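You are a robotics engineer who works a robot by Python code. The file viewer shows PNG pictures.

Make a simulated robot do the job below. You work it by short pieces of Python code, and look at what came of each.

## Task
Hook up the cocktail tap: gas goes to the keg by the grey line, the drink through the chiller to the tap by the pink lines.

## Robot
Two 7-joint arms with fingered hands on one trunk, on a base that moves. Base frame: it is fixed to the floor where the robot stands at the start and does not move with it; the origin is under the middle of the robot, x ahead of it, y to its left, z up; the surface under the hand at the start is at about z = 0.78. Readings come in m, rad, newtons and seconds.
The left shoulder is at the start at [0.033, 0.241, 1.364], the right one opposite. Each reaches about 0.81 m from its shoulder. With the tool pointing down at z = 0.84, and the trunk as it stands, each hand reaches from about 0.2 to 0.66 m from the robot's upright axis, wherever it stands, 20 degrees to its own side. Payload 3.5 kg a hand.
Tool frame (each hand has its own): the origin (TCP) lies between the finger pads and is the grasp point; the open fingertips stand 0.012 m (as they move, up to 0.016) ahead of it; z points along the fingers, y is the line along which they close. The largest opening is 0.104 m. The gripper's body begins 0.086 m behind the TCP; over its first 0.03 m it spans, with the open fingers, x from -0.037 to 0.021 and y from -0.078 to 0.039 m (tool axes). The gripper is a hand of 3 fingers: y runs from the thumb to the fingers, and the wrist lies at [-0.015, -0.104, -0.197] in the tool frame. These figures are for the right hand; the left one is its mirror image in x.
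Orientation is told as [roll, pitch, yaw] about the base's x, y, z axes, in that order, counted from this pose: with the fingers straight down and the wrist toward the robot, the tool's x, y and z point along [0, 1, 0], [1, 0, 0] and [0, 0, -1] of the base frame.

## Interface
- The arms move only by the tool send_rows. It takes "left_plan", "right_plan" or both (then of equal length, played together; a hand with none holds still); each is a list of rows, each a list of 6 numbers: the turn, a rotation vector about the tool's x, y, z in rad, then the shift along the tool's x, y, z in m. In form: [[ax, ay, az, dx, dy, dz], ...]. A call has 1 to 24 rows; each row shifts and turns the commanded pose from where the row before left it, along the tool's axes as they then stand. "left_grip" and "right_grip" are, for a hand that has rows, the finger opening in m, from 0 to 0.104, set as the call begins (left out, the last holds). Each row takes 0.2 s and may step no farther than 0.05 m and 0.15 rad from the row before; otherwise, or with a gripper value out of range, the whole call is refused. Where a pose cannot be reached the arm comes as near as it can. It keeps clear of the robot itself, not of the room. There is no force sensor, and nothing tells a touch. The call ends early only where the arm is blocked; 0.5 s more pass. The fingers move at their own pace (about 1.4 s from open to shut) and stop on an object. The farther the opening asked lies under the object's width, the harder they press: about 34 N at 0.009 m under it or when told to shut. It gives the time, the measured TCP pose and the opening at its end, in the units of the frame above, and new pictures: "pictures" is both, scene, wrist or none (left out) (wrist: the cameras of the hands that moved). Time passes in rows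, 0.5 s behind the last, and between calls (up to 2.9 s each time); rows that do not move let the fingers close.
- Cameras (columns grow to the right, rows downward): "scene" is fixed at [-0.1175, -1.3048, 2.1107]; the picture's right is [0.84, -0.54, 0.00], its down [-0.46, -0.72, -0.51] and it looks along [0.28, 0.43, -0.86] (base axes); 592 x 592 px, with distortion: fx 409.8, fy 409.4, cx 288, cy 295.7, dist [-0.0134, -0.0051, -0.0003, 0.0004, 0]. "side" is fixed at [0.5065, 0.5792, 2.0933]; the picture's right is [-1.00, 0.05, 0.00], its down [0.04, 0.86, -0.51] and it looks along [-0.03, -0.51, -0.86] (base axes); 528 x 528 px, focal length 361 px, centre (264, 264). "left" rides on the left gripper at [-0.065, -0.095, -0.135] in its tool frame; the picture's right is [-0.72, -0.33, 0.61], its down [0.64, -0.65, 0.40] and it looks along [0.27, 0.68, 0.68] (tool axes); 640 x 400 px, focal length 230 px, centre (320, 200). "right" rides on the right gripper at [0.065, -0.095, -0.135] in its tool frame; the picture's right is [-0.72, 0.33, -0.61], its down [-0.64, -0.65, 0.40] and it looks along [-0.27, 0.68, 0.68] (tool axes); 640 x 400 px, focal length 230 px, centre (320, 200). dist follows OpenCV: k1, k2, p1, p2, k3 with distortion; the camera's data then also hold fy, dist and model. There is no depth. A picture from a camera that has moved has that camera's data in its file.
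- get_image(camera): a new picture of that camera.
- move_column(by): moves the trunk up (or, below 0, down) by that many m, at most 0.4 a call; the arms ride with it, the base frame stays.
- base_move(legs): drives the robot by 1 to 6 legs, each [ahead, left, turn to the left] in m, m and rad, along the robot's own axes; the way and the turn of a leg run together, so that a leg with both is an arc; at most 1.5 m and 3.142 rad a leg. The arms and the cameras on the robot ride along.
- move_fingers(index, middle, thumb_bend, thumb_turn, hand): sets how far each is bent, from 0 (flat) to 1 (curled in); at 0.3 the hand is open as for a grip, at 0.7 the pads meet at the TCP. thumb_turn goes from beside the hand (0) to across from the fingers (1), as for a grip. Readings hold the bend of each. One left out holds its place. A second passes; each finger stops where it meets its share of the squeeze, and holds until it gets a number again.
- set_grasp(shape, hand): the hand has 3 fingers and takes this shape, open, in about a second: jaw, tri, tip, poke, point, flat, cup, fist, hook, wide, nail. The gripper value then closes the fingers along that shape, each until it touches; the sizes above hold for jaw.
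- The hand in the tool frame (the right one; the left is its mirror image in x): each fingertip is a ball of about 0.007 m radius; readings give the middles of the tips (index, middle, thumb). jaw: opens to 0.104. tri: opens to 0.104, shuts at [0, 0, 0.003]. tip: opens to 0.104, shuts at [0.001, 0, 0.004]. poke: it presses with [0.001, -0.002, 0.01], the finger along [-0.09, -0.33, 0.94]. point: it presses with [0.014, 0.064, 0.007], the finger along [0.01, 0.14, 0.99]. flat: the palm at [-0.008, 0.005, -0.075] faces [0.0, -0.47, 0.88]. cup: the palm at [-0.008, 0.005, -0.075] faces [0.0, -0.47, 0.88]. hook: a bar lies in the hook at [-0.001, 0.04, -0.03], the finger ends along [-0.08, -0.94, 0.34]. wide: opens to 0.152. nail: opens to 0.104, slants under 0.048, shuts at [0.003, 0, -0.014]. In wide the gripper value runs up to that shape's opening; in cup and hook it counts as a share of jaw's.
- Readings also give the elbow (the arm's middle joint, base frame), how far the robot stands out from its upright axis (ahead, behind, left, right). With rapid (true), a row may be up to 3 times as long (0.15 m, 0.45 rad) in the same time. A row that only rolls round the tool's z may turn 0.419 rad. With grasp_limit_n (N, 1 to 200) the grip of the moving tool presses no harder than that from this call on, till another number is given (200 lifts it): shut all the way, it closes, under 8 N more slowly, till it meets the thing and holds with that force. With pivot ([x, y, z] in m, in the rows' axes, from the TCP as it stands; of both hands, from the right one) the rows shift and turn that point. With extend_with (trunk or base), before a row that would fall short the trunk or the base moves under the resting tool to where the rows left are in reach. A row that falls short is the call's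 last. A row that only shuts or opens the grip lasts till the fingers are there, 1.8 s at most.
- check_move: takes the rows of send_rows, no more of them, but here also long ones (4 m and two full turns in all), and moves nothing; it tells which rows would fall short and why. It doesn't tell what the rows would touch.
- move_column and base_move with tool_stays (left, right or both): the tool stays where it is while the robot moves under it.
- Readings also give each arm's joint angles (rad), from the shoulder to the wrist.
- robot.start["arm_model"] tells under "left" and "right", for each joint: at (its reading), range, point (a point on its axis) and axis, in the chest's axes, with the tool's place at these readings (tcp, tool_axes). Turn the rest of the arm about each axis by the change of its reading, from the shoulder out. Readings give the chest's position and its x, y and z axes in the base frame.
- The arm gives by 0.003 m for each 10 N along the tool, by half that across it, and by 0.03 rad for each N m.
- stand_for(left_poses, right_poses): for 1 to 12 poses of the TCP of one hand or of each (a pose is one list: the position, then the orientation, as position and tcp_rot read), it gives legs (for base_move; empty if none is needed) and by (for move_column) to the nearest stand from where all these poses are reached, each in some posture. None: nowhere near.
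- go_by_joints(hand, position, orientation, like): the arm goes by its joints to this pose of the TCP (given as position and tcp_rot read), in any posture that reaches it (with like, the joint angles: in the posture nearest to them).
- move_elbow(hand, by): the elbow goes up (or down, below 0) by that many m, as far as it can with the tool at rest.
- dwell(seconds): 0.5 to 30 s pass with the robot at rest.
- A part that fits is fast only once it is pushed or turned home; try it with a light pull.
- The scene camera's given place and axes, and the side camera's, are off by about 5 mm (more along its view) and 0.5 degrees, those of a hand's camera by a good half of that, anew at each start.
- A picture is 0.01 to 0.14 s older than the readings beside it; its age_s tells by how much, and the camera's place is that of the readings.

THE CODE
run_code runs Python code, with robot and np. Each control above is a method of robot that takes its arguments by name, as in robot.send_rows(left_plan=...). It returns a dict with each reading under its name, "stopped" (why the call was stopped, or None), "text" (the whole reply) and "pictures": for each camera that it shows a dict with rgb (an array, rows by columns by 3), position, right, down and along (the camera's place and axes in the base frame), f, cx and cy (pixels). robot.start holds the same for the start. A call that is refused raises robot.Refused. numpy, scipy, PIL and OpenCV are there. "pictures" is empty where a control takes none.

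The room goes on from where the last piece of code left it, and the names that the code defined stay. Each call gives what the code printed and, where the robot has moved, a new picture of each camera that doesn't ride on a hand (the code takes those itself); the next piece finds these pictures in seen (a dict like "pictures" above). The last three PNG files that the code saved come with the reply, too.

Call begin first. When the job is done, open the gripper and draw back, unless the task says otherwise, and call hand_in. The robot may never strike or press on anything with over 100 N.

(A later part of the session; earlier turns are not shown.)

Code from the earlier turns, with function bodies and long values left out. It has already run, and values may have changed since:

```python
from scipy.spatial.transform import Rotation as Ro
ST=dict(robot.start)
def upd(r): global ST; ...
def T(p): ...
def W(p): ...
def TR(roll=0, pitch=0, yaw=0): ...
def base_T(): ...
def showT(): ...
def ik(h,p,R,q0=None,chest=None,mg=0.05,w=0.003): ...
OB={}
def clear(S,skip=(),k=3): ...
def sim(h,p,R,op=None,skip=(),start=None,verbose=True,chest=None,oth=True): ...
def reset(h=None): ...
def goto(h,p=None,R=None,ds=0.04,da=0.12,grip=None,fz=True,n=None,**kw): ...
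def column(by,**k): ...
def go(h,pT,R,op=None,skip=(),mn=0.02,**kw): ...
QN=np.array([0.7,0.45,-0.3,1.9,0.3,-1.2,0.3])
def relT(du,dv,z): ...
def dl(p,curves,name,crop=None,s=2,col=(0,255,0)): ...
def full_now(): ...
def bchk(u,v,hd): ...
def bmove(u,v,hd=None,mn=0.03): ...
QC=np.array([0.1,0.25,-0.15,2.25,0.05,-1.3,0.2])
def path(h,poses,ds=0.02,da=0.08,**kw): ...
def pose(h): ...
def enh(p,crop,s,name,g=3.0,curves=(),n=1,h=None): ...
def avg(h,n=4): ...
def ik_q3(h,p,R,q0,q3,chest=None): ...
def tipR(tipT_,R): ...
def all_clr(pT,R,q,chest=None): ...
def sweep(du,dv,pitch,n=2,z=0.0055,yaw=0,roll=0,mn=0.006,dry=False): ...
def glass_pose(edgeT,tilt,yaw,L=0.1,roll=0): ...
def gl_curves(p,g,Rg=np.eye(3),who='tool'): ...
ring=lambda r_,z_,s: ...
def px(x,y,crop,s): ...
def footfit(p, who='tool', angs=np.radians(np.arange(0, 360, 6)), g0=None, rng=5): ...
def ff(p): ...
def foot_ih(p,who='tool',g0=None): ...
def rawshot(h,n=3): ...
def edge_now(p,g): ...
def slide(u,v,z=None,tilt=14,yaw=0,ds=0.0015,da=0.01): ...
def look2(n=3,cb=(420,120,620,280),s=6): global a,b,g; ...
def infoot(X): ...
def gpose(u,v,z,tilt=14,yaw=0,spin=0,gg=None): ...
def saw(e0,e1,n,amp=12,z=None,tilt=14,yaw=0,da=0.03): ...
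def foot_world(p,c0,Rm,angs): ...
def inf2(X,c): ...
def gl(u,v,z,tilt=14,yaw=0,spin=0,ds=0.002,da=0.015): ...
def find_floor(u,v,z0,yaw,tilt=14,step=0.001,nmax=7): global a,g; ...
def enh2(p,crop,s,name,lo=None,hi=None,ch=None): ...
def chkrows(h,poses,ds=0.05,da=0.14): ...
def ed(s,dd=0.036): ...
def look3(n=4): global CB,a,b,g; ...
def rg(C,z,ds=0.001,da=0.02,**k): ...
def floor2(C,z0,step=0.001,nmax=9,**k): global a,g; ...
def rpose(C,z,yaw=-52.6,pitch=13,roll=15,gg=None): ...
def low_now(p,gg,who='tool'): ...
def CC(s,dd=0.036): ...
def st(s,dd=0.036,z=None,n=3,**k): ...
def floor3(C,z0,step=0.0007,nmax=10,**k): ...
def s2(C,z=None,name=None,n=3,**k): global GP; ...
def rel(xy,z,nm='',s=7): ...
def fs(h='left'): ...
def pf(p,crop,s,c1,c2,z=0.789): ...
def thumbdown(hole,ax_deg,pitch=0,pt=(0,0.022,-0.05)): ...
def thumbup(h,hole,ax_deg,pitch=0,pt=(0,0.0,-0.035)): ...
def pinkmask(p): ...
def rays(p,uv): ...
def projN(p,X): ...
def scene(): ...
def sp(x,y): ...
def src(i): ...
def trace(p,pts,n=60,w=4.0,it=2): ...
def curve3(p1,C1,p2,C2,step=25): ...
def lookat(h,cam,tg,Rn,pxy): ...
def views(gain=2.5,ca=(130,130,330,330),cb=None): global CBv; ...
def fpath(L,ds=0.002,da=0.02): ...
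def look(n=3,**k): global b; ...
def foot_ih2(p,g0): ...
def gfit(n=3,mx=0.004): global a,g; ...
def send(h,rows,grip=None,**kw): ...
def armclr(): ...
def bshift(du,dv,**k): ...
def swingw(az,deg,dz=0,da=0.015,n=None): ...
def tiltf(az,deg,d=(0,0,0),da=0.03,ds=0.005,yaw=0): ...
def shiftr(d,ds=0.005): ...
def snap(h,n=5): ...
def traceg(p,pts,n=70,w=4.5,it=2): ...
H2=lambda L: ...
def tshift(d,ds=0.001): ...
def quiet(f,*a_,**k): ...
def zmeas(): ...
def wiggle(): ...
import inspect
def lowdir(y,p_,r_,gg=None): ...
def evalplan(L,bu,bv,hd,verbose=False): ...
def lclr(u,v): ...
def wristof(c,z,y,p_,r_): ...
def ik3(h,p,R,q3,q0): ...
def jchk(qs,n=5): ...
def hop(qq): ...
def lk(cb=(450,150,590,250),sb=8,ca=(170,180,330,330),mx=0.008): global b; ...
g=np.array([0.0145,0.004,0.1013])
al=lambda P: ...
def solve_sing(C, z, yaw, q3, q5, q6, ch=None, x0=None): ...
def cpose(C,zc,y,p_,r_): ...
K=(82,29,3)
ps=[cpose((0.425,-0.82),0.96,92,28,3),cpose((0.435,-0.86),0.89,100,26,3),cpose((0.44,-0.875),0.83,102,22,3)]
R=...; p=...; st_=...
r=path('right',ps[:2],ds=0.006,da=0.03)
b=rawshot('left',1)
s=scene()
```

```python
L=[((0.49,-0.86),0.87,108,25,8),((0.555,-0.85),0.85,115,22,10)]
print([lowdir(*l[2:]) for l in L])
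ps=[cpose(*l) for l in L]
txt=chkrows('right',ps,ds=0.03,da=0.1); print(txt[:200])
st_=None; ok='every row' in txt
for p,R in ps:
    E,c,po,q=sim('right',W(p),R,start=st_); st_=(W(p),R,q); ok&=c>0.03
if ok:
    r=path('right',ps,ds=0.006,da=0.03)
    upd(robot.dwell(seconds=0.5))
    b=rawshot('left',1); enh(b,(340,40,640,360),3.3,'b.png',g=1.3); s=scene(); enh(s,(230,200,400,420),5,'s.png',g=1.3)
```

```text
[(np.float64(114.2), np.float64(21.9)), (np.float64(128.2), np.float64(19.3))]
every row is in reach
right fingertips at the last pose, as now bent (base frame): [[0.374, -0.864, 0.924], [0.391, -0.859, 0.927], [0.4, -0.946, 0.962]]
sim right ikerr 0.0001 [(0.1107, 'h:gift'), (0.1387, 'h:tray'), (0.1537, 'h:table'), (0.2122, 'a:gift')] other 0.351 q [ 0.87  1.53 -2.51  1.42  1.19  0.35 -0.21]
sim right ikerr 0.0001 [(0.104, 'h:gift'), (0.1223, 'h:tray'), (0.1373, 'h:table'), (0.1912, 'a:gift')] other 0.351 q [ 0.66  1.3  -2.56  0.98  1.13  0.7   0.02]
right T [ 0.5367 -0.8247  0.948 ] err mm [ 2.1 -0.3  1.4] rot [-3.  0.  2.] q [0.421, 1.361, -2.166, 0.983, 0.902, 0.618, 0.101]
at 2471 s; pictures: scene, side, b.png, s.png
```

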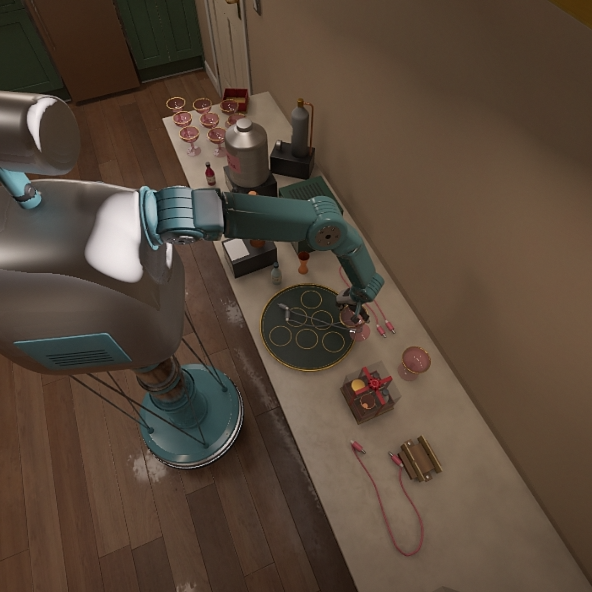

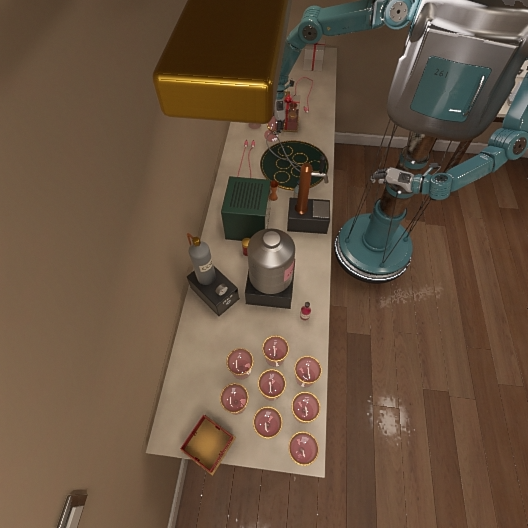

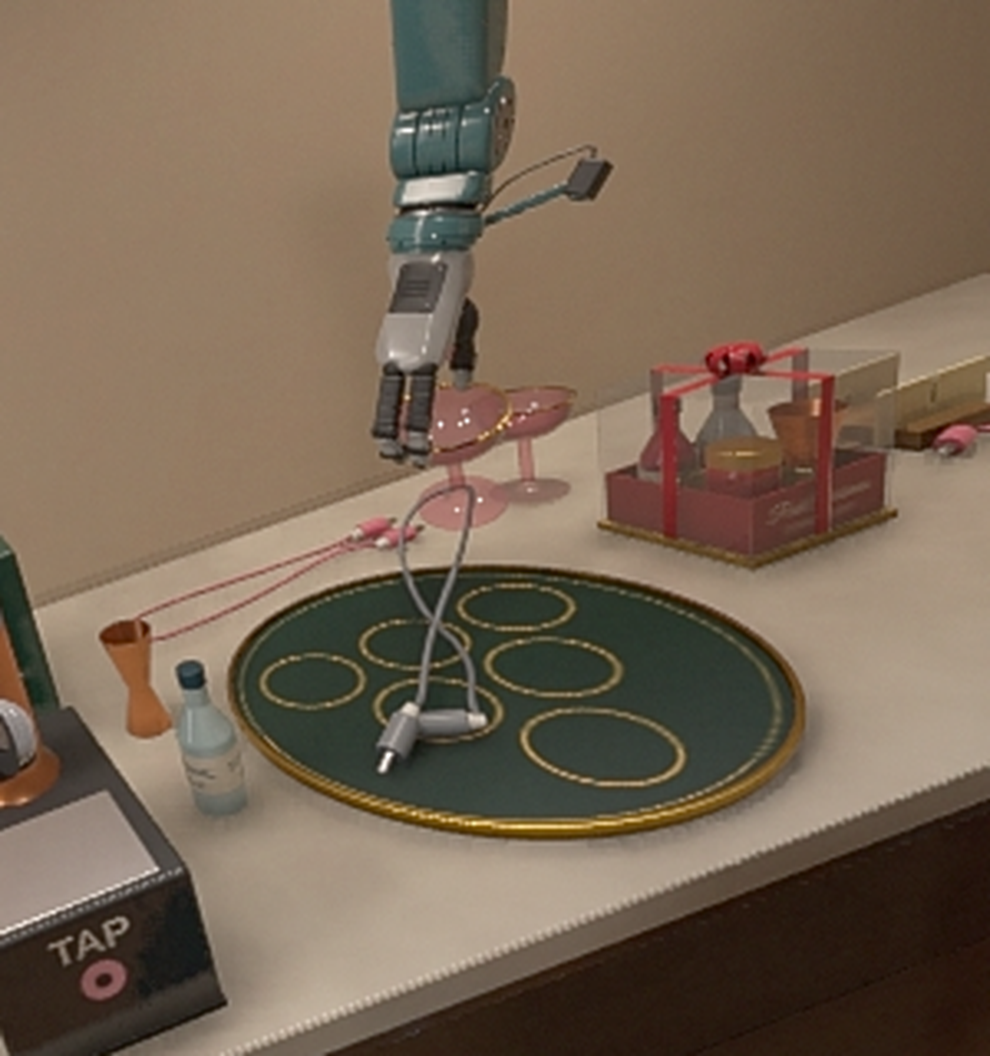

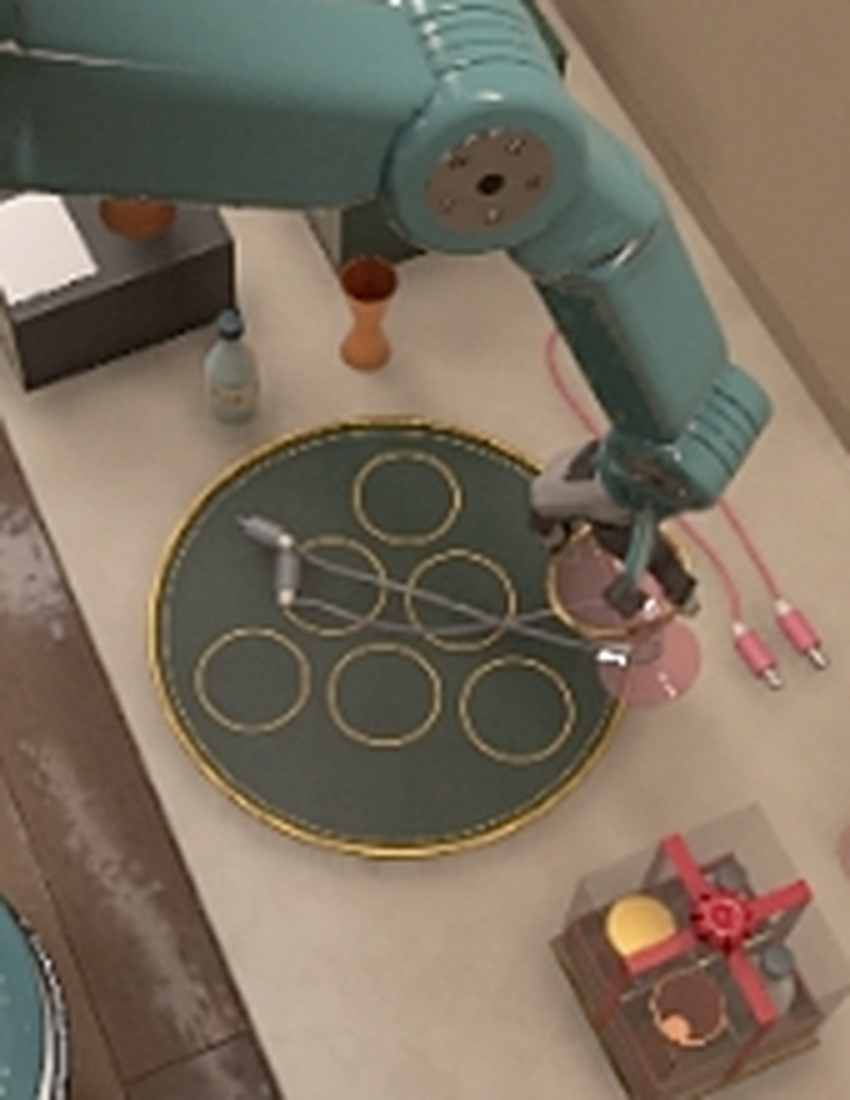

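```python
r=upd(robot.move_column(by=-0.14,tool_stays='both')); reset(); print(r['stopped'],T(ST['chest position']))
bshift(0.06,-0.06,tool_stays='both')
showT(); print(clear(full_now())[:3])
L=[((0.553,-0.848),0.815,115,14,6),((0.535,-0.833),0.805,115,0,4),((0.515,-0.815),0.805,115,-10,0)]
print([lowdir(*l[2:]) for l in L])
ps=[cpose(*l) for l in L]
txt=chkrows('right',ps,ds=0.03,da=0.1); print(txt[:200])
st_=None
for p,R in ps:
    E,c,po,q=sim('right',W(p),R,start=st_); st_=(W(p),R,q)
```

```text
None [-0.1158 -0.6672  1.3561]
base [-0.0635 -0.7386] 73.5 None
left T [ 0.0973 -0.3583  1.0971] rpy [-30.5 -29.7   4.5] open 0.0151 q [0.747, 0.354, -0.803, 1.504, 1.796, -1.042, -0.632] elb [-0.3078 -0.4196  1.1509]
right T [ 0.5341 -0.8237  0.947 ] rpy [-10.4  22.2 113.1] open 0.0767 q [0.41, 1.958, -1.719, 1.829, 0.33, 0.192, 0.414] elb [ 0.4479 -0.892   1.4366]
base (array([-0.0635, -0.7386]), 1.282) chest [-0.0569 -0.7263  1.3561] t 2477.0
[(0.0463, 'tray'), (0.0613, 'table'), (0.0843, 'apron')]
[(np.float64(117.4), np.float64(10.8)), (np.float64(-39.3), np.float64(3.5)), (np.float64(-42.0), np.float64(14.3))]
every row is in reach
right fingertips at the last pose, as now bent (base frame): [[0.37, -0.867, 0.908], [0.386, -0.863, 0.908], [0.399, -0.955, 0.893]]
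sim right ikerr 0.0000 [(0.0877, 'h:gift'), (0.0978, 'h:tray'), (0.1128, 'h:table'), (0.15, 'a:gift')] other 0.351 q [ 0.49  1.81 -1.88  1.55  0.43  0.5   0.35]
sim right ikerr 0.0000 [(0.0734, 'h:gift'), (0.099, 'h:tray'), (0.109, 'h:glassR'), (0.1126, 'a:gift')] other 0.351 q [ 0.49  1.66 -2.09  1.26  0.69  0.97  0.2 ]
sim right ikerr 0.0000 [(0.0734, 'h:gift'), (0.0912, 'h:tray'), (0.0924, 'a:gift'), (0.1042, 'h:table')] other 0.351 q [ 0.38  1.49 -2.16  1.    0.84  1.33  0.24]
at 2477 s; pictures: scene, side
```

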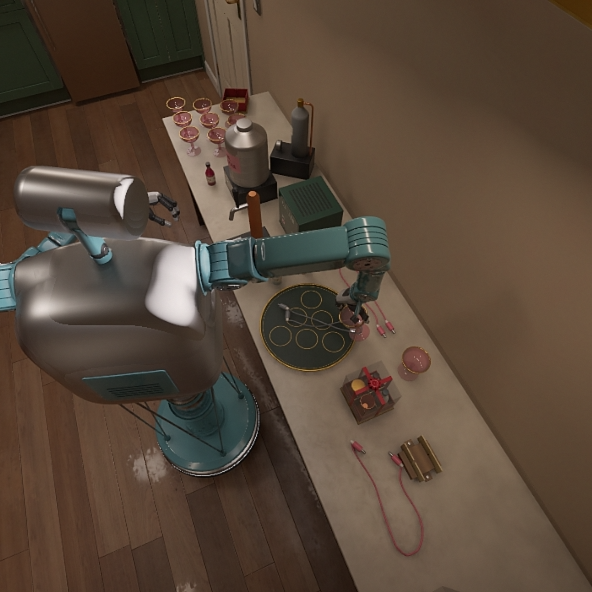

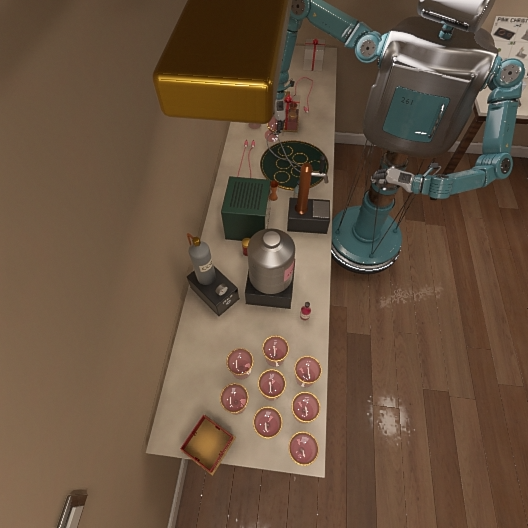

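```python
L=[((0.553,-0.848),0.82,115,14,6),((0.535,-0.833),0.812,115,0,4),((0.515,-0.815),0.813,115,-10,0)]
r=path('right',[cpose(*l) for l in L],ds=0.004,da=0.03)
upd(robot.dwell(seconds=0.5))
b=rawshot('left',2); enh(b,(420,140,560,290),7,'b.png',g=1.5); s=scene(); enh(s,(260,280,400,380),8,'s.png',g=1.5); a=rawshot('right',2); enh(a,(100,60,400,360),3.5,'a.png',g=1.6)
```

```text
right T [ 0.5339 -0.8334  0.9111] err mm [-0.2 -0.6 -0.5] rot [ 1. -2.  1.] q [0.461, 1.522, -2.218, 1.033, 0.812, 1.312, 0.248]
at 2483 s; pictures: scene, side, b.png, s.png, a.png
```

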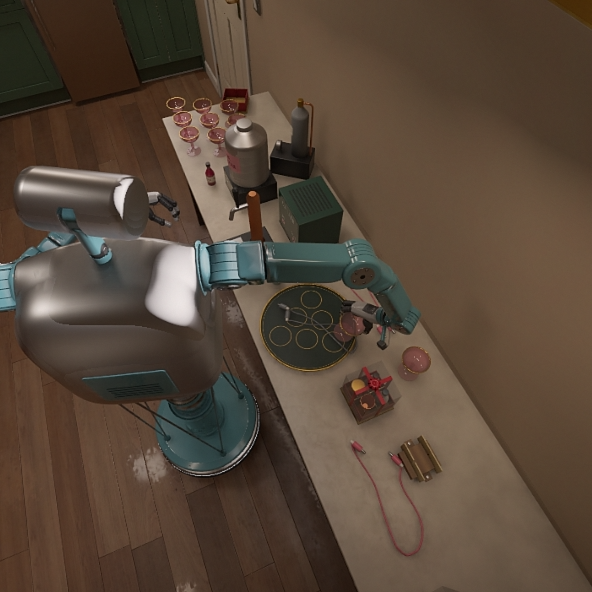

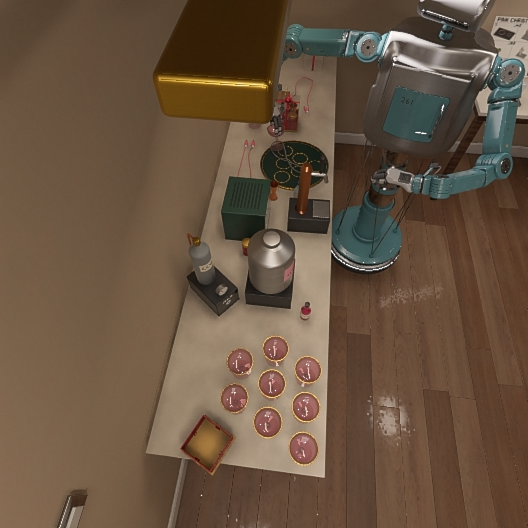

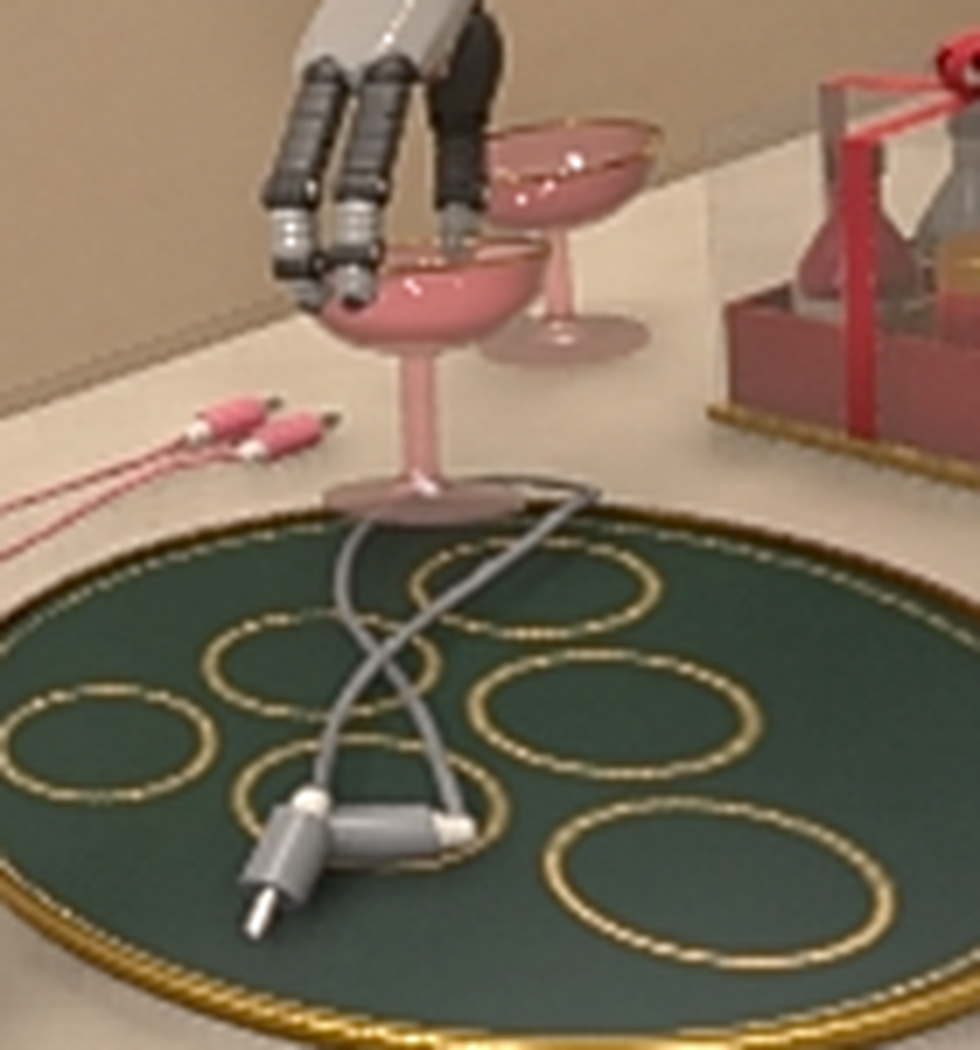

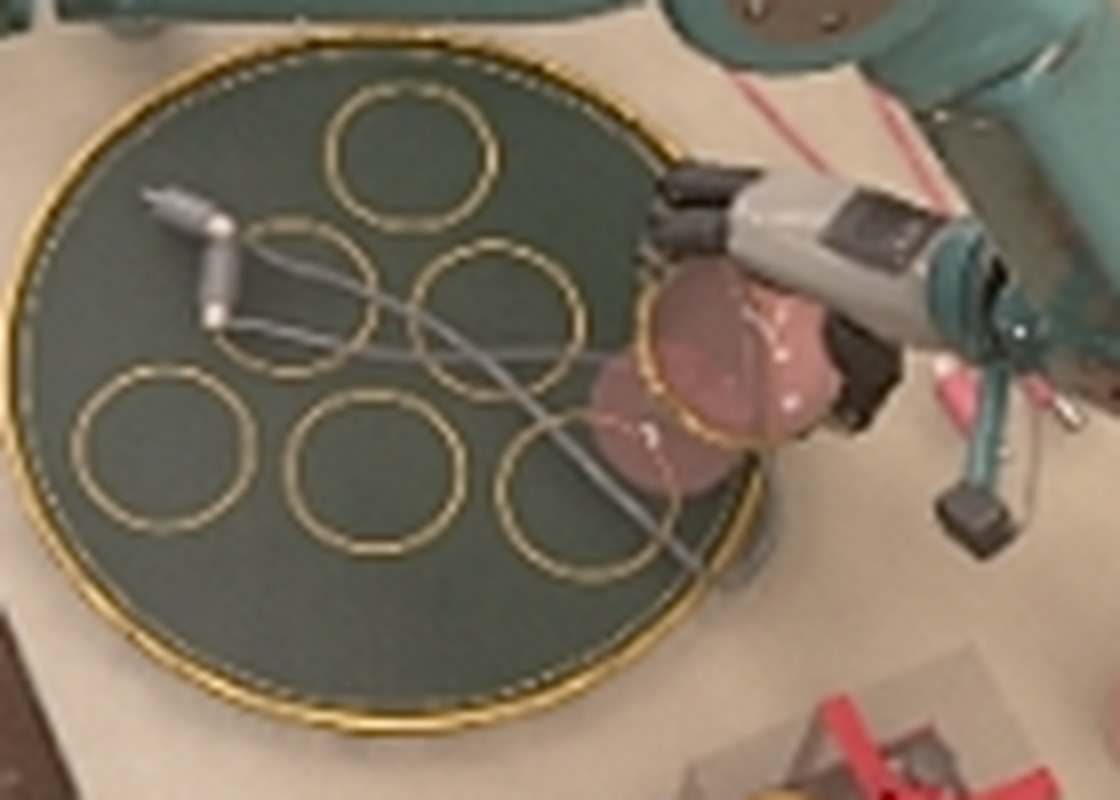

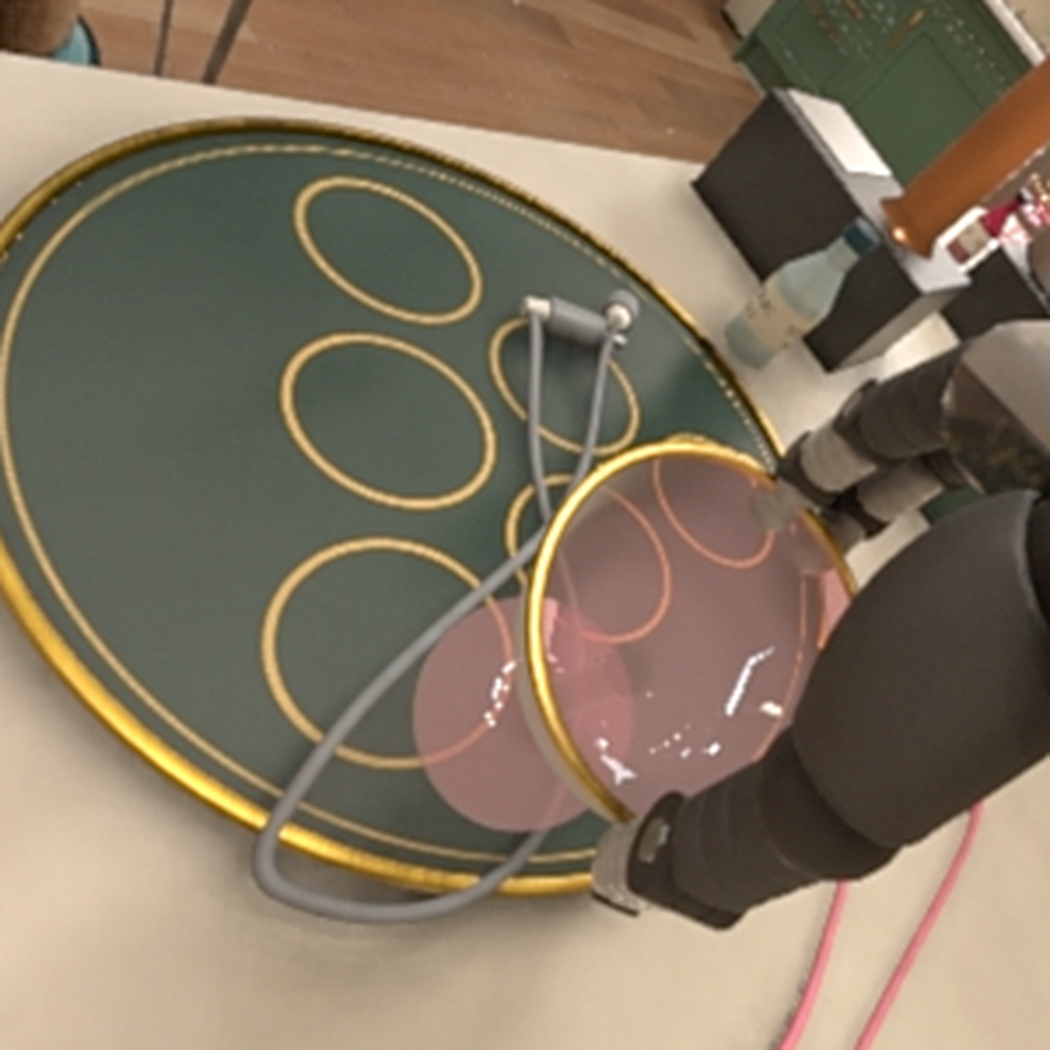

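```python
r=path('right',[cpose((0.512,-0.813),0.86,115,-5,0)],ds=0.008,da=0.03)
s=scene(); enh(s,(260,280,400,380),8,'s.png',g=1.5)
go('left',np.array([-0.12,-0.27,1.12]),TR(0,-10,45))
for l in [((0.46,-0.78),0.95,100,15,2),((0.30,-0.70),0.95,80,5,2),((0.22,-0.62),0.95,65,0,2)]:
    p,R=cpose(*l); go('right',p,R,ds=0.015,da=0.05,mn=0.04,fz=False); print(ST['right_joint angles'])
r=upd(robot.move_elbow(hand='right',by=-0.2)); reset(); showT()
```

```text
right T [ 0.5253 -0.8218  0.9611] err mm [-2.1  1.   0.8] rot [ 5. -1.  6.] q [0.525, 1.812, -1.991, 1.37, 0.482, 1.035, 0.384]
sim left ikerr 0.0000 [(0.1758, 'h:spout'), (0.2556, 'h:tower'), (0.2725, 'h:tapb'), (0.3015, 'a:spout')] other 0.351 q [ 0.62  0.96 -0.64  2.28  0.81 -1.19  0.51]
left T [-0.12   -0.2663  1.1197] err mm [ 0.   3.7 -0.3] fk [0.4 4.6 0.1] rot [ 5. -5.  6.] open 0.0151
sim right ikerr 0.0000 [(0.127, 'h:gift'), (0.1769, 'h:tray'), (0.1773, 'h:glassR'), (0.1947, 'a:gift')] other 0.351 q [ 0.19  2.29 -1.42  2.2   0.48  0.24  0.74]
right T [ 0.4614 -0.7611  1.0507] err mm [-1.4 -1.7  0.9] fk [-0.4 -0.4  1.3] rot [ 5. -3.  2.] open 0.0768
[0.216, 2.297, -1.436, 2.208, 0.429, 0.237, 0.78]
sim right ikerr 0.0636 [(0.2129, 'h:sbottle'), (0.2153, 'h:gift'), (0.2346, 'h:tray'), (0.2369, 'h:tower')] other 0.351 q [ 1.01  2.23 -2.01  2.51  0.46 -0.17  0.78]
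Traceback (most recent call last):
  File "code490", line 5, in <module>
    p,R=cpose(*l); go('right',p,R,ds=0.015,da=0.05,mn=0.04,fz=False); print(ST['right_joint angles'])
                   ~~^^^^^^^^^^^^^^^^^^^^^^^^^^^^^^^^^^^^^^^^^^^^^^^
  File "code18", line 18, in go
    if E>0.004 or c<mn or po<0.015: raise RuntimeError('unsafe')
                                    ^^^^^^^^^^^^^^^^^^^^^^^^^^^^
RuntimeError: unsafe
at 2489 s; pictures: scene, side, s.png
```

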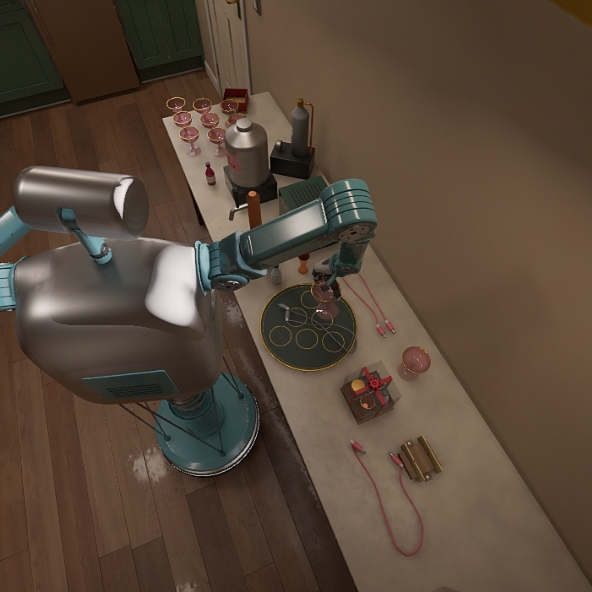

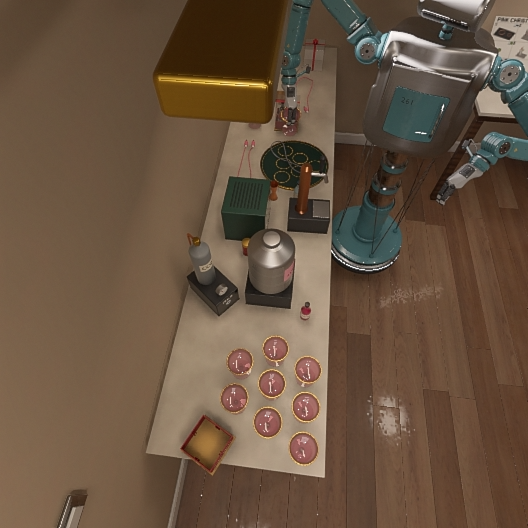

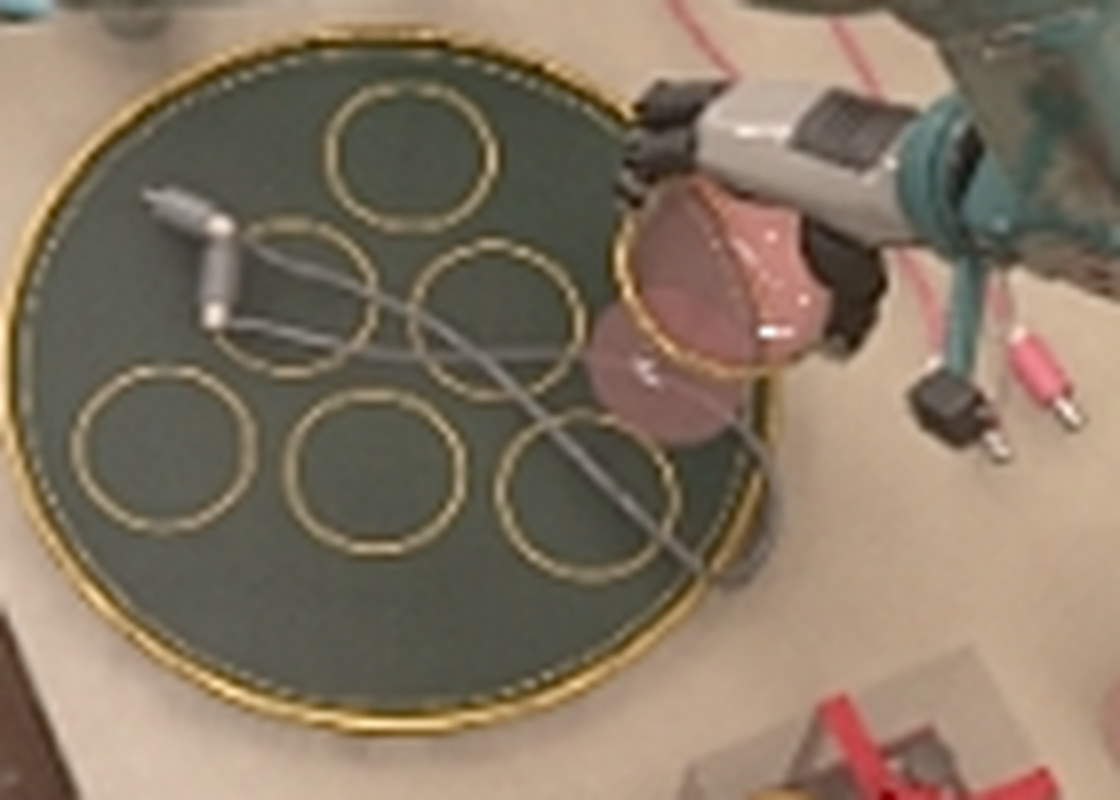

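```python
bshift(-0.12,0.0)
bshift(-0.12,-0.08,tool_stays='right')
print(clear(full_now())[:3])
for l in [((0.26,-0.70),0.95,70,5,2),((0.17,-0.62),0.95,50,0,2)]:
    p,R=cpose(*l); go('right',p,R,ds=0.015,da=0.05,mn=0.04,fz=False); print(ST['right_joint angles'])
r=upd(robot.move_elbow(hand='right',by=-0.2)); reset(); showT()
print(QC,QN)
```

```text
base [-0.1815 -0.7403] 73.7 None
base [-0.2974 -0.821 ] 73.6 None
[(0.149, 'tray'), (0.164, 'table'), (0.1675, 'gift')]
sim right ikerr 0.0001 [(0.2264, 'h:sbottle'), (0.2352, 'h:tray'), (0.2409, 'h:gift'), (0.2414, 'h:spout')] other 0.351 q [ 0.24  2.09 -1.07  2.16  0.55 -0.19  1.3 ]
right T [ 0.2653 -0.7004  1.0525] err mm [-1.3 -0.3  0.7] fk [-2.3 -0.6 -0.2] rot [ 4. -1.  3.] open 0.0775
[0.286, 2.079, -1.1, 2.162, 0.616, -0.202, 1.215]
sim right ikerr 0.0000 [(0.1928, 'h:spout'), (0.2281, 'h:sbottle'), (0.2334, 'h:tapb'), (0.2343, 'h:tower')] other 0.351 q [ 0.48  1.68 -0.99  2.48  0.47 -1.13  1.62]
right T [ 0.1697 -0.6324  1.0524] err mm [-0.8 -3.3  0.8] fk [-1.7 -1.8  0.1] rot [ 2. -4. -1.] open 0.0765
[0.52, 1.686, -1.038, 2.487, 0.459, -1.131, 1.623]
left T [-0.3558 -0.3492  1.1191] rpy [  0.2 -10.3  45.1] open 0.0151 q [0.688, 0.99, -0.709, 2.274, 0.817, -1.157, 0.548] elb [-0.717  -0.5315  1.2217]
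right T [ 0.1705 -0.6319  1.0514] rpy [-2.2 -0.1 50.1] open 0.0771 q [2.075, 1.747, -2.475, 2.492, 0.501, -1.239, 1.4] elb [ 0.2257 -0.9662  1.3147]
base (array([-0.2974, -0.821 ]), 1.284) chest [-0.2931 -0.8094  1.351 ] t 2501.9
[ 0.1   0.25 -0.15  2.25  0.05 -1.3   0.2 ] [ 0.7   0.45 -0.3   1.9   0.3  -1.2   0.3 ]
at 2502 s; pictures: scene, side
```

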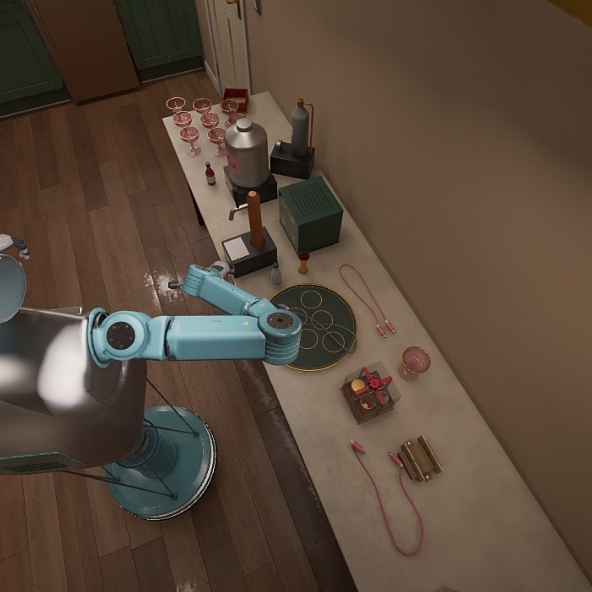

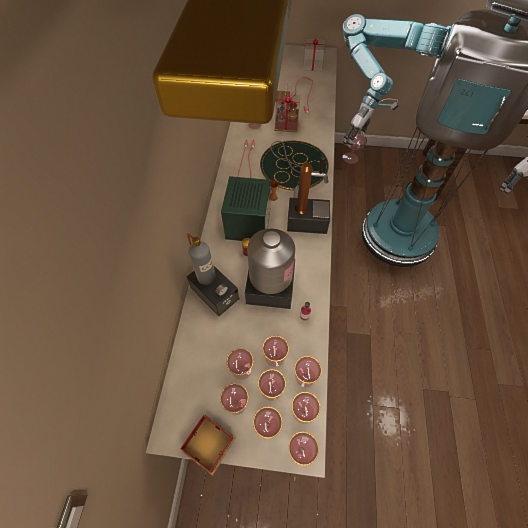

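```python
bmove(-0.42,-0.70,None,mn=0.05)
bu,bv=base_T()[0]; hd=np.degrees(base_T()[1])
pT_=relT(0.47,-0.25,1.03); R_=TR(0,0,hd+5)
qc,e=ik('right',W(pT_),R_,QC,mg=0.15); print(qc.round(2),e)
qa=np.array(ST['right_joint angles']); p0,Ra=pose('right')
HP=[]
for t in (0.25,0.5,0.75):
    pp=p0+t*(W(pT_)-p0); RR=Ra@Ro.from_rotvec(t*Ro.from_matrix(Ra.T@R_).as_rotvec()).as_matrix()
    q,e=ik3('right',pp,RR,qa[2]+t*(qc[2]-qa[2]),qa+t*(qc-qa)); HP.append(q); print(q.round(2),'%.4f'%e)
HP.append(qc); jchk(HP,3)
```

```text
bchk [(0.1653, 'tray'), (0.1716, 'table'), (0.1761, 'tapb')]
base [-0.4142 -0.7029] 73.5
[ 0.3   0.3  -0.08  2.02  0.29 -1.58  0.13] 3.1318044695152934e-05
[ 1.44  1.51 -1.87  2.41  0.52 -1.16  1.48] 0.0000
[ 0.92  1.35 -1.28  2.3   0.57 -1.18  1.31] 0.0000
[ 0.48  1.04 -0.68  2.17  0.57 -1.3   0.93] 0.0000
[ 0.055 -0.484  0.952] [-4. -1. 53.] 0.351 (0.1774, 'spout') camr 0.392
[ 0.026 -0.455  0.944] [-2. -0. 57.] 0.351 (0.1944, 'spout') camr 0.387
-
[ 0.017 -0.43   0.943] [-2. -0. 61.] 0.351 (0.2048, 'spout') camr 0.389
[ 0.001 -0.408  0.939] [-1.  0. 64.] 0.351 (0.2197, 'spout') camr 0.392
-
[-0.016 -0.375  0.94 ] [-2. -1. 70.] 0.351 (0.2439, 'spout') camr 0.393
[-0.024 -0.361  0.934] [-1.  0. 71.] 0.351 (0.248, 'spout') camr 0.402
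-
[-0.041 -0.305  0.953] [-2. -5. 78.] 0.336 (0.2708, 'spout') camr 0.410
[-0.049 -0.315  0.929] [-0. -0. 79.] 0.337 (0.2655, 'spout') camr 0.417
-
at 2504 s; pictures: scene, side
```

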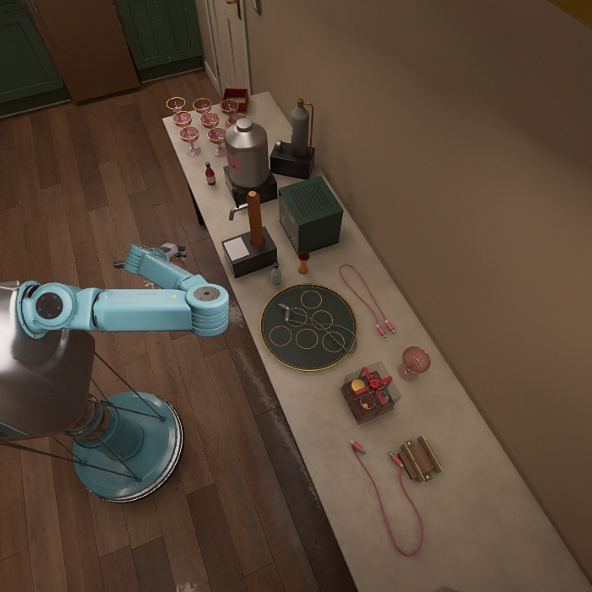

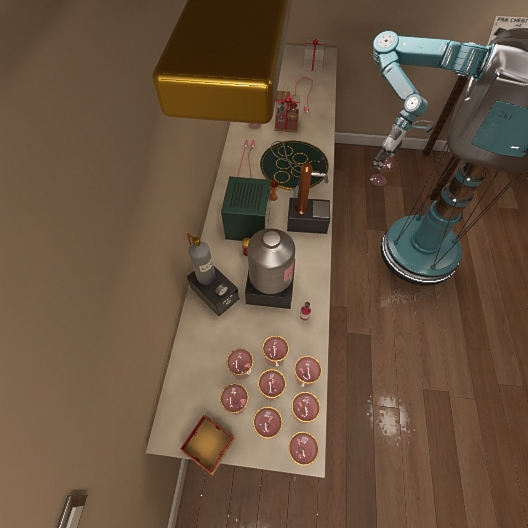

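```python
for qq in HP:
    try: r=hop(qq)
    except robot.Refused as e: print('refused',e,qq); break
    if r['stopped']: break
go('left',relT(0.45,0.22,1.10),TR(0,-12,hd-5))
bmove(-0.42,-0.05,None,mn=0.05)
bmove(-0.42,-0.05,0,mn=0.05)
showT()
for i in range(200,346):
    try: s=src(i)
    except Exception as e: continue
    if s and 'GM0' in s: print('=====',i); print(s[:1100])
```

```text
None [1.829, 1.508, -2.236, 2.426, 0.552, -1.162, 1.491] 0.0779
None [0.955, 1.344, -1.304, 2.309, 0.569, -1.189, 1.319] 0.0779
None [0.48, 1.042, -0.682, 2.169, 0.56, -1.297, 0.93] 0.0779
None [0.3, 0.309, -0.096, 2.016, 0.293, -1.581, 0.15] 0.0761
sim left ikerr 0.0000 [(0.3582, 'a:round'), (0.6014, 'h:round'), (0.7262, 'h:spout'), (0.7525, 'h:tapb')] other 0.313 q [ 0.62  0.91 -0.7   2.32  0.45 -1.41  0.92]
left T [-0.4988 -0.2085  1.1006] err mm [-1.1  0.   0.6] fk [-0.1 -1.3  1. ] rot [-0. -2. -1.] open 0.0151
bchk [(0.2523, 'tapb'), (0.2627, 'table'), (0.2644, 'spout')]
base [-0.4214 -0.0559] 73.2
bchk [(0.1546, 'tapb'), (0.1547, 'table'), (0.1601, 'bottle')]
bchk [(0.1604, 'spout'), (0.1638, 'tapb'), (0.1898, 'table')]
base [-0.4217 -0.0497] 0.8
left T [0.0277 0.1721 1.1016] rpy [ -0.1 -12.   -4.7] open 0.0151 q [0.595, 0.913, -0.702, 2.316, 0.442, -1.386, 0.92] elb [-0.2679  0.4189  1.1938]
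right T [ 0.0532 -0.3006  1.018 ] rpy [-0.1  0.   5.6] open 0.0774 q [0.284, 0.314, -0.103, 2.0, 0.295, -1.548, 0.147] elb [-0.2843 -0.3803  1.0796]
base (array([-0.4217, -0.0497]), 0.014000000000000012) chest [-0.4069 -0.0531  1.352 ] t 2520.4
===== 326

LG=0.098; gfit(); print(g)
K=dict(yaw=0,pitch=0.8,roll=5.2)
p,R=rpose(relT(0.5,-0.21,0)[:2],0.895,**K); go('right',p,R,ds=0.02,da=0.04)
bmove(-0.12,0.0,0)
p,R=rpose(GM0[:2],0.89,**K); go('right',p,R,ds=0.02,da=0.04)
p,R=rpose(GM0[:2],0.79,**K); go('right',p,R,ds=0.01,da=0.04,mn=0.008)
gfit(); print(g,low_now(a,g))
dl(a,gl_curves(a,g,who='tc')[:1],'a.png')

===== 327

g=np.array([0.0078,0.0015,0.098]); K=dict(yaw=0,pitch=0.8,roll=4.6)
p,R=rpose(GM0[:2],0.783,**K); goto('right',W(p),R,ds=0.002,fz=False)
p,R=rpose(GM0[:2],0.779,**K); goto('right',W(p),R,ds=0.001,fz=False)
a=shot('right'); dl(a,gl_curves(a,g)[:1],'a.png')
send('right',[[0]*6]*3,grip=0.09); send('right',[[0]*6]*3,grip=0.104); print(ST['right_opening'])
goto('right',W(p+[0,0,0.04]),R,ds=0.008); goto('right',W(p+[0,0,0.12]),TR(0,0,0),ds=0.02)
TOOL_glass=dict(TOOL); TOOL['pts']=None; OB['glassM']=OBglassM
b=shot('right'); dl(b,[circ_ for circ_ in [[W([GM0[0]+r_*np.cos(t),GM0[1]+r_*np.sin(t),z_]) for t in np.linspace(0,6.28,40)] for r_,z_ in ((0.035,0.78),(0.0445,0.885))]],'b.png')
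at 2520 s; pictures: scene, side
```

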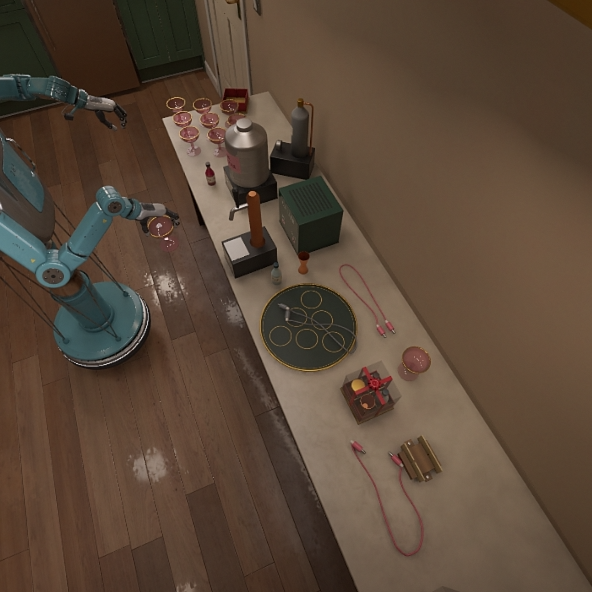

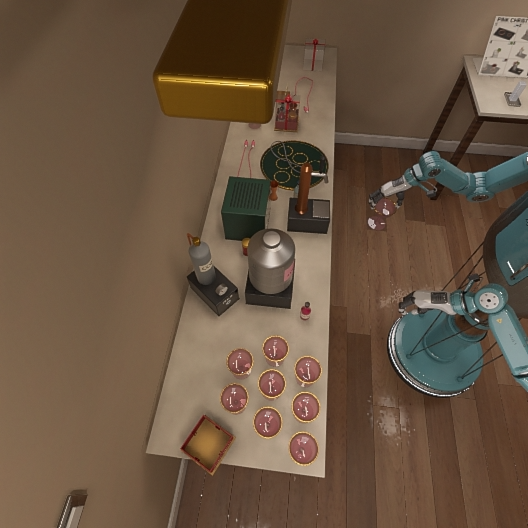

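```python
K=dict(yaw=0,pitch=2.3,roll=5.0)
p,R=rpose(relT(0.5,-0.21,0)[:2],0.94,**K); go('right',p,R,ds=0.02,da=0.04)
bmove(-0.42,0.62,0,mn=0.05)
bmove(-0.03,0.62,0,mn=0.04)
p,R=rpose((0.70,0.41),0.94,**K); go('right',p,R,ds=0.02,da=0.04,mn=0.03)
upd(robot.dwell(seconds=0.5)); a=rawshot('right',2)
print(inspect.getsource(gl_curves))
dl(a,gl_curves(a,g,who='tc')[:1]+[[W([0.70+0.035*np.cos(t),0.41+0.035*np.sin(t),0.78]) for t in np.linspace(0,6.28,40)]],'a.png'); showT()
```

```text
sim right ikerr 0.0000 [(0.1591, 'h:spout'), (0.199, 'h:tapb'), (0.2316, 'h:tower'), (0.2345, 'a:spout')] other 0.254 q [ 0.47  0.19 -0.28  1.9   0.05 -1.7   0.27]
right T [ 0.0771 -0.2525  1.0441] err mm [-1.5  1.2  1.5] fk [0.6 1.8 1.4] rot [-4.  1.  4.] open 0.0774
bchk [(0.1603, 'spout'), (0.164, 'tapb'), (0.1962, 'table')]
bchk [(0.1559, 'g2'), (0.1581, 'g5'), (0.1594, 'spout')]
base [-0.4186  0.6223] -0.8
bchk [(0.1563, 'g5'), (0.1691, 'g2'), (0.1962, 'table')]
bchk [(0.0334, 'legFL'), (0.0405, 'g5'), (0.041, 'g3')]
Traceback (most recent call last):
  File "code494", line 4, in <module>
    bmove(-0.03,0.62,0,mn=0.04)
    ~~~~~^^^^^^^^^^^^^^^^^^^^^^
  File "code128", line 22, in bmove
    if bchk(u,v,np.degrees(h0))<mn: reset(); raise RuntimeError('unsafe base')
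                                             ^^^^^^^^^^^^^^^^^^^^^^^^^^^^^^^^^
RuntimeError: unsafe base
at 2527 s; pictures: scene, side
```

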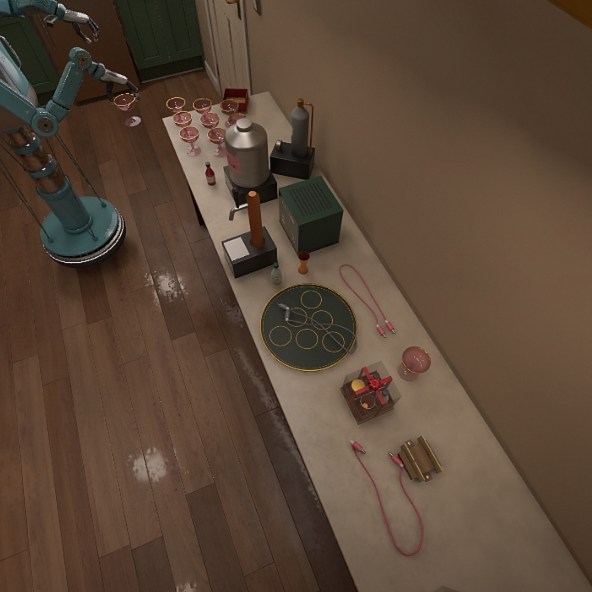

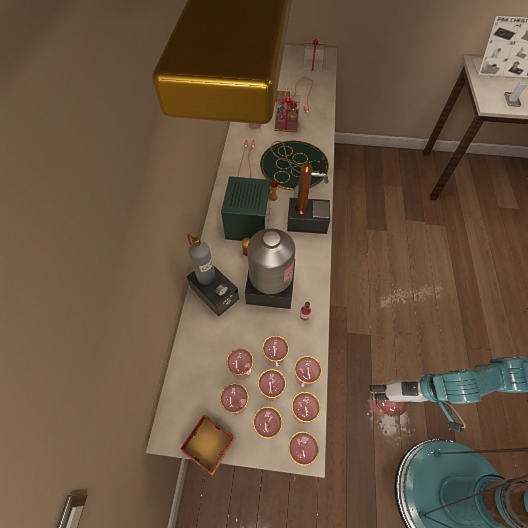

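```python
p,R=rpose(relT(0.5,-0.21,0)[:2],0.96,**K); go('right',p,R,ds=0.02,da=0.04)
bmove(-0.055,0.62,None,mn=0.04)
column(-0.06)
p,R=rpose(relT(0.5,-0.21,0)[:2],0.95,**K); goto('right',W(p),R,ds=0.02,da=0.04)
p,R=rpose((0.69,0.41),0.95,**K); go('right',p,R,ds=0.02,da=0.04,mn=0.03)
upd(robot.dwell(seconds=0.5)); a=rawshot('right',2)
dl(a,gl_curves(a,g,who='tc')[:1]+[[W([0.69+0.035*np.cos(t),0.41+0.035*np.sin(t),0.78]) for t in np.linspace(0,6.28,40)]],'a.png'); showT()
```

```text
sim right ikerr 0.0000 [(0.1903, 'h:g5'), (0.2017, 'h:g2'), (0.2309, 'h:g7'), (0.3492, 'a:g5')] other 0.256 q [ 0.52  0.22 -0.28  1.92  0.11 -1.75  0.27]
right T [0.0821 0.4121 1.0616] err mm [ 1.2  2.6 -1. ] fk [ 0.7  0.3 -2.6] rot [-4. -1. -4.] open 0.0774
bchk [(0.0578, 'g5'), (0.058, 'g3'), (0.0583, 'legFL')]
base [-0.0512  0.6161] -0.1
chest [-0.0247  0.6197  1.2922] None
right T [0.4464 0.4064 1.0523] err mm [ 0.4  2.1 -0.3] fk [-0.   3.1  0.6] rot [0. 5. 2.] open 0.0774
sim right ikerr 0.0110 [(0.0723, 'h:wall'), (0.1175, 'a:g2'), (0.1388, 'h:g4'), (0.1391, 'a:g5')] other 0.269 q [ 1.48 -0.03 -0.28  0.2   0.13 -0.98  0.09]
Traceback (most recent call last):
  File "code495", line 5, in <module>
    p,R=rpose((0.69,0.41),0.95,**K); go('right',p,R,ds=0.02,da=0.04,mn=0.03)
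                                     ~~^^^^^^^^^^^^^^^^^^^^^^^^^^^^^^^^^^^^^
  File "code18", line 18, in go
    if E>0.004 or c<mn or po<0.015: raise RuntimeError('unsafe')
                                    ^^^^^^^^^^^^^^^^^^^^^^^^^^^^
RuntimeError: unsafe
at 2533 s; pictures: scene, side
```

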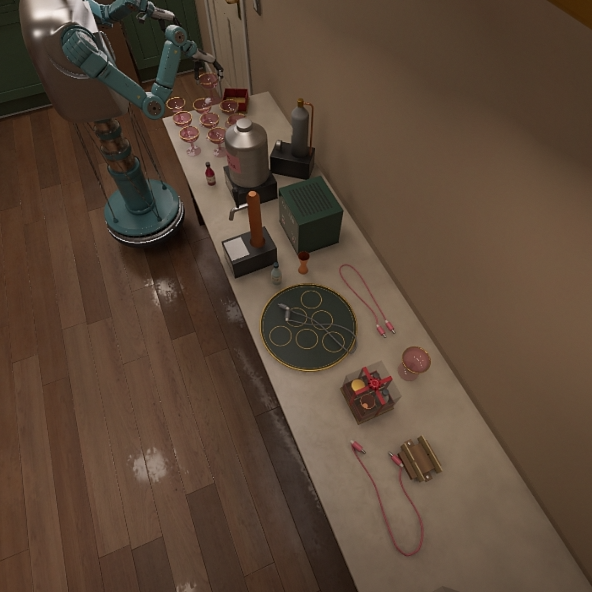

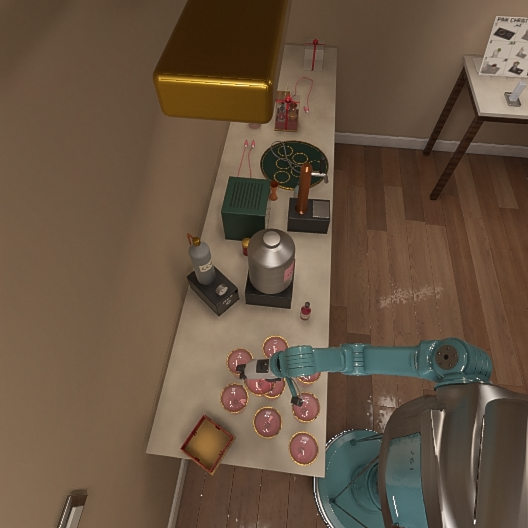

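```python
print(bchk(-0.05,0.616,35))
r=upd(robot.base_move(legs=[[0,0,np.radians(35)]],tool_stays='right')); reset(); print(r['stopped'],base_T())
p,R=rpose((0.69,0.41),0.95,**K); go('right',p,R,ds=0.02,da=0.04,mn=0.03)
upd(robot.dwell(seconds=0.5)); a=rawshot('right',2)
dl(a,gl_curves(a,g,who='tc')[:1]+[[W([0.69+0.035*np.cos(t),0.41+0.035*np.sin(t),0.78]) for t in np.linspace(0,6.28,40)]],'a.png'); showT()
p,R=rpose((0.69,0.41),0.779,**K); print(sim('right',W(p),R,op=0.104))
```

```text
bchk [(0.0489, 'g6'), (0.0491, 'g4'), (0.05, 'g3')]
0.0489
None (array([-0.0465,  0.6185]), 0.531)
sim right ikerr 0.0000 [(0.0727, 'h:wall'), (0.1007, 'a:g2'), (0.1372, 'h:g4'), (0.1407, 'a:g5')] other 0.351 q [ 0.73  0.72  0.06  1.39  0.35 -1.56  0.24]
right T [0.6868 0.4078 1.0532] err mm [-0.7 -1.3  0.6] fk [ 0.2 -1.8  1.1] rot [-5. -2. -2.] open 0.0758
Traceback (most recent call last):
  File "code496", line 5, in <module>
    dl(a,gl_curves(a,g,who='tc')[:1]+[[W([0.69+0.035*np.cos(t),0.41+0.035*np.sin(t),0.78]) for t in np.linspace(0,6.28,40)]],'a.png'); showT()
    ~~^^^^^^^^^^^^^^^^^^^^^^^^^^^^^^^^^^^^^^^^^^^^^^^^^^^^^^^^^^^^^^^^^^^^^^^^^^^^^^^^^^^^^^^^^^^^^^^^^^^^^^^^^^^^^^^^^^^^^^^^^^^^^^^
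  File "code113", line 9, in dl
    im=Image.fromarray(p['rgb']).crop(crop); im=im.resize((int(im.width*s),int(im.height*s)),Image.LANCZOS); d=ImageDraw.Draw(im)
       ~~~~~~~~~~~~~~~^^^^^^^^^^
TypeError: Cannot handle this data type: (1, 1, 3), <f8
at 2541 s; pictures: scene, side
```

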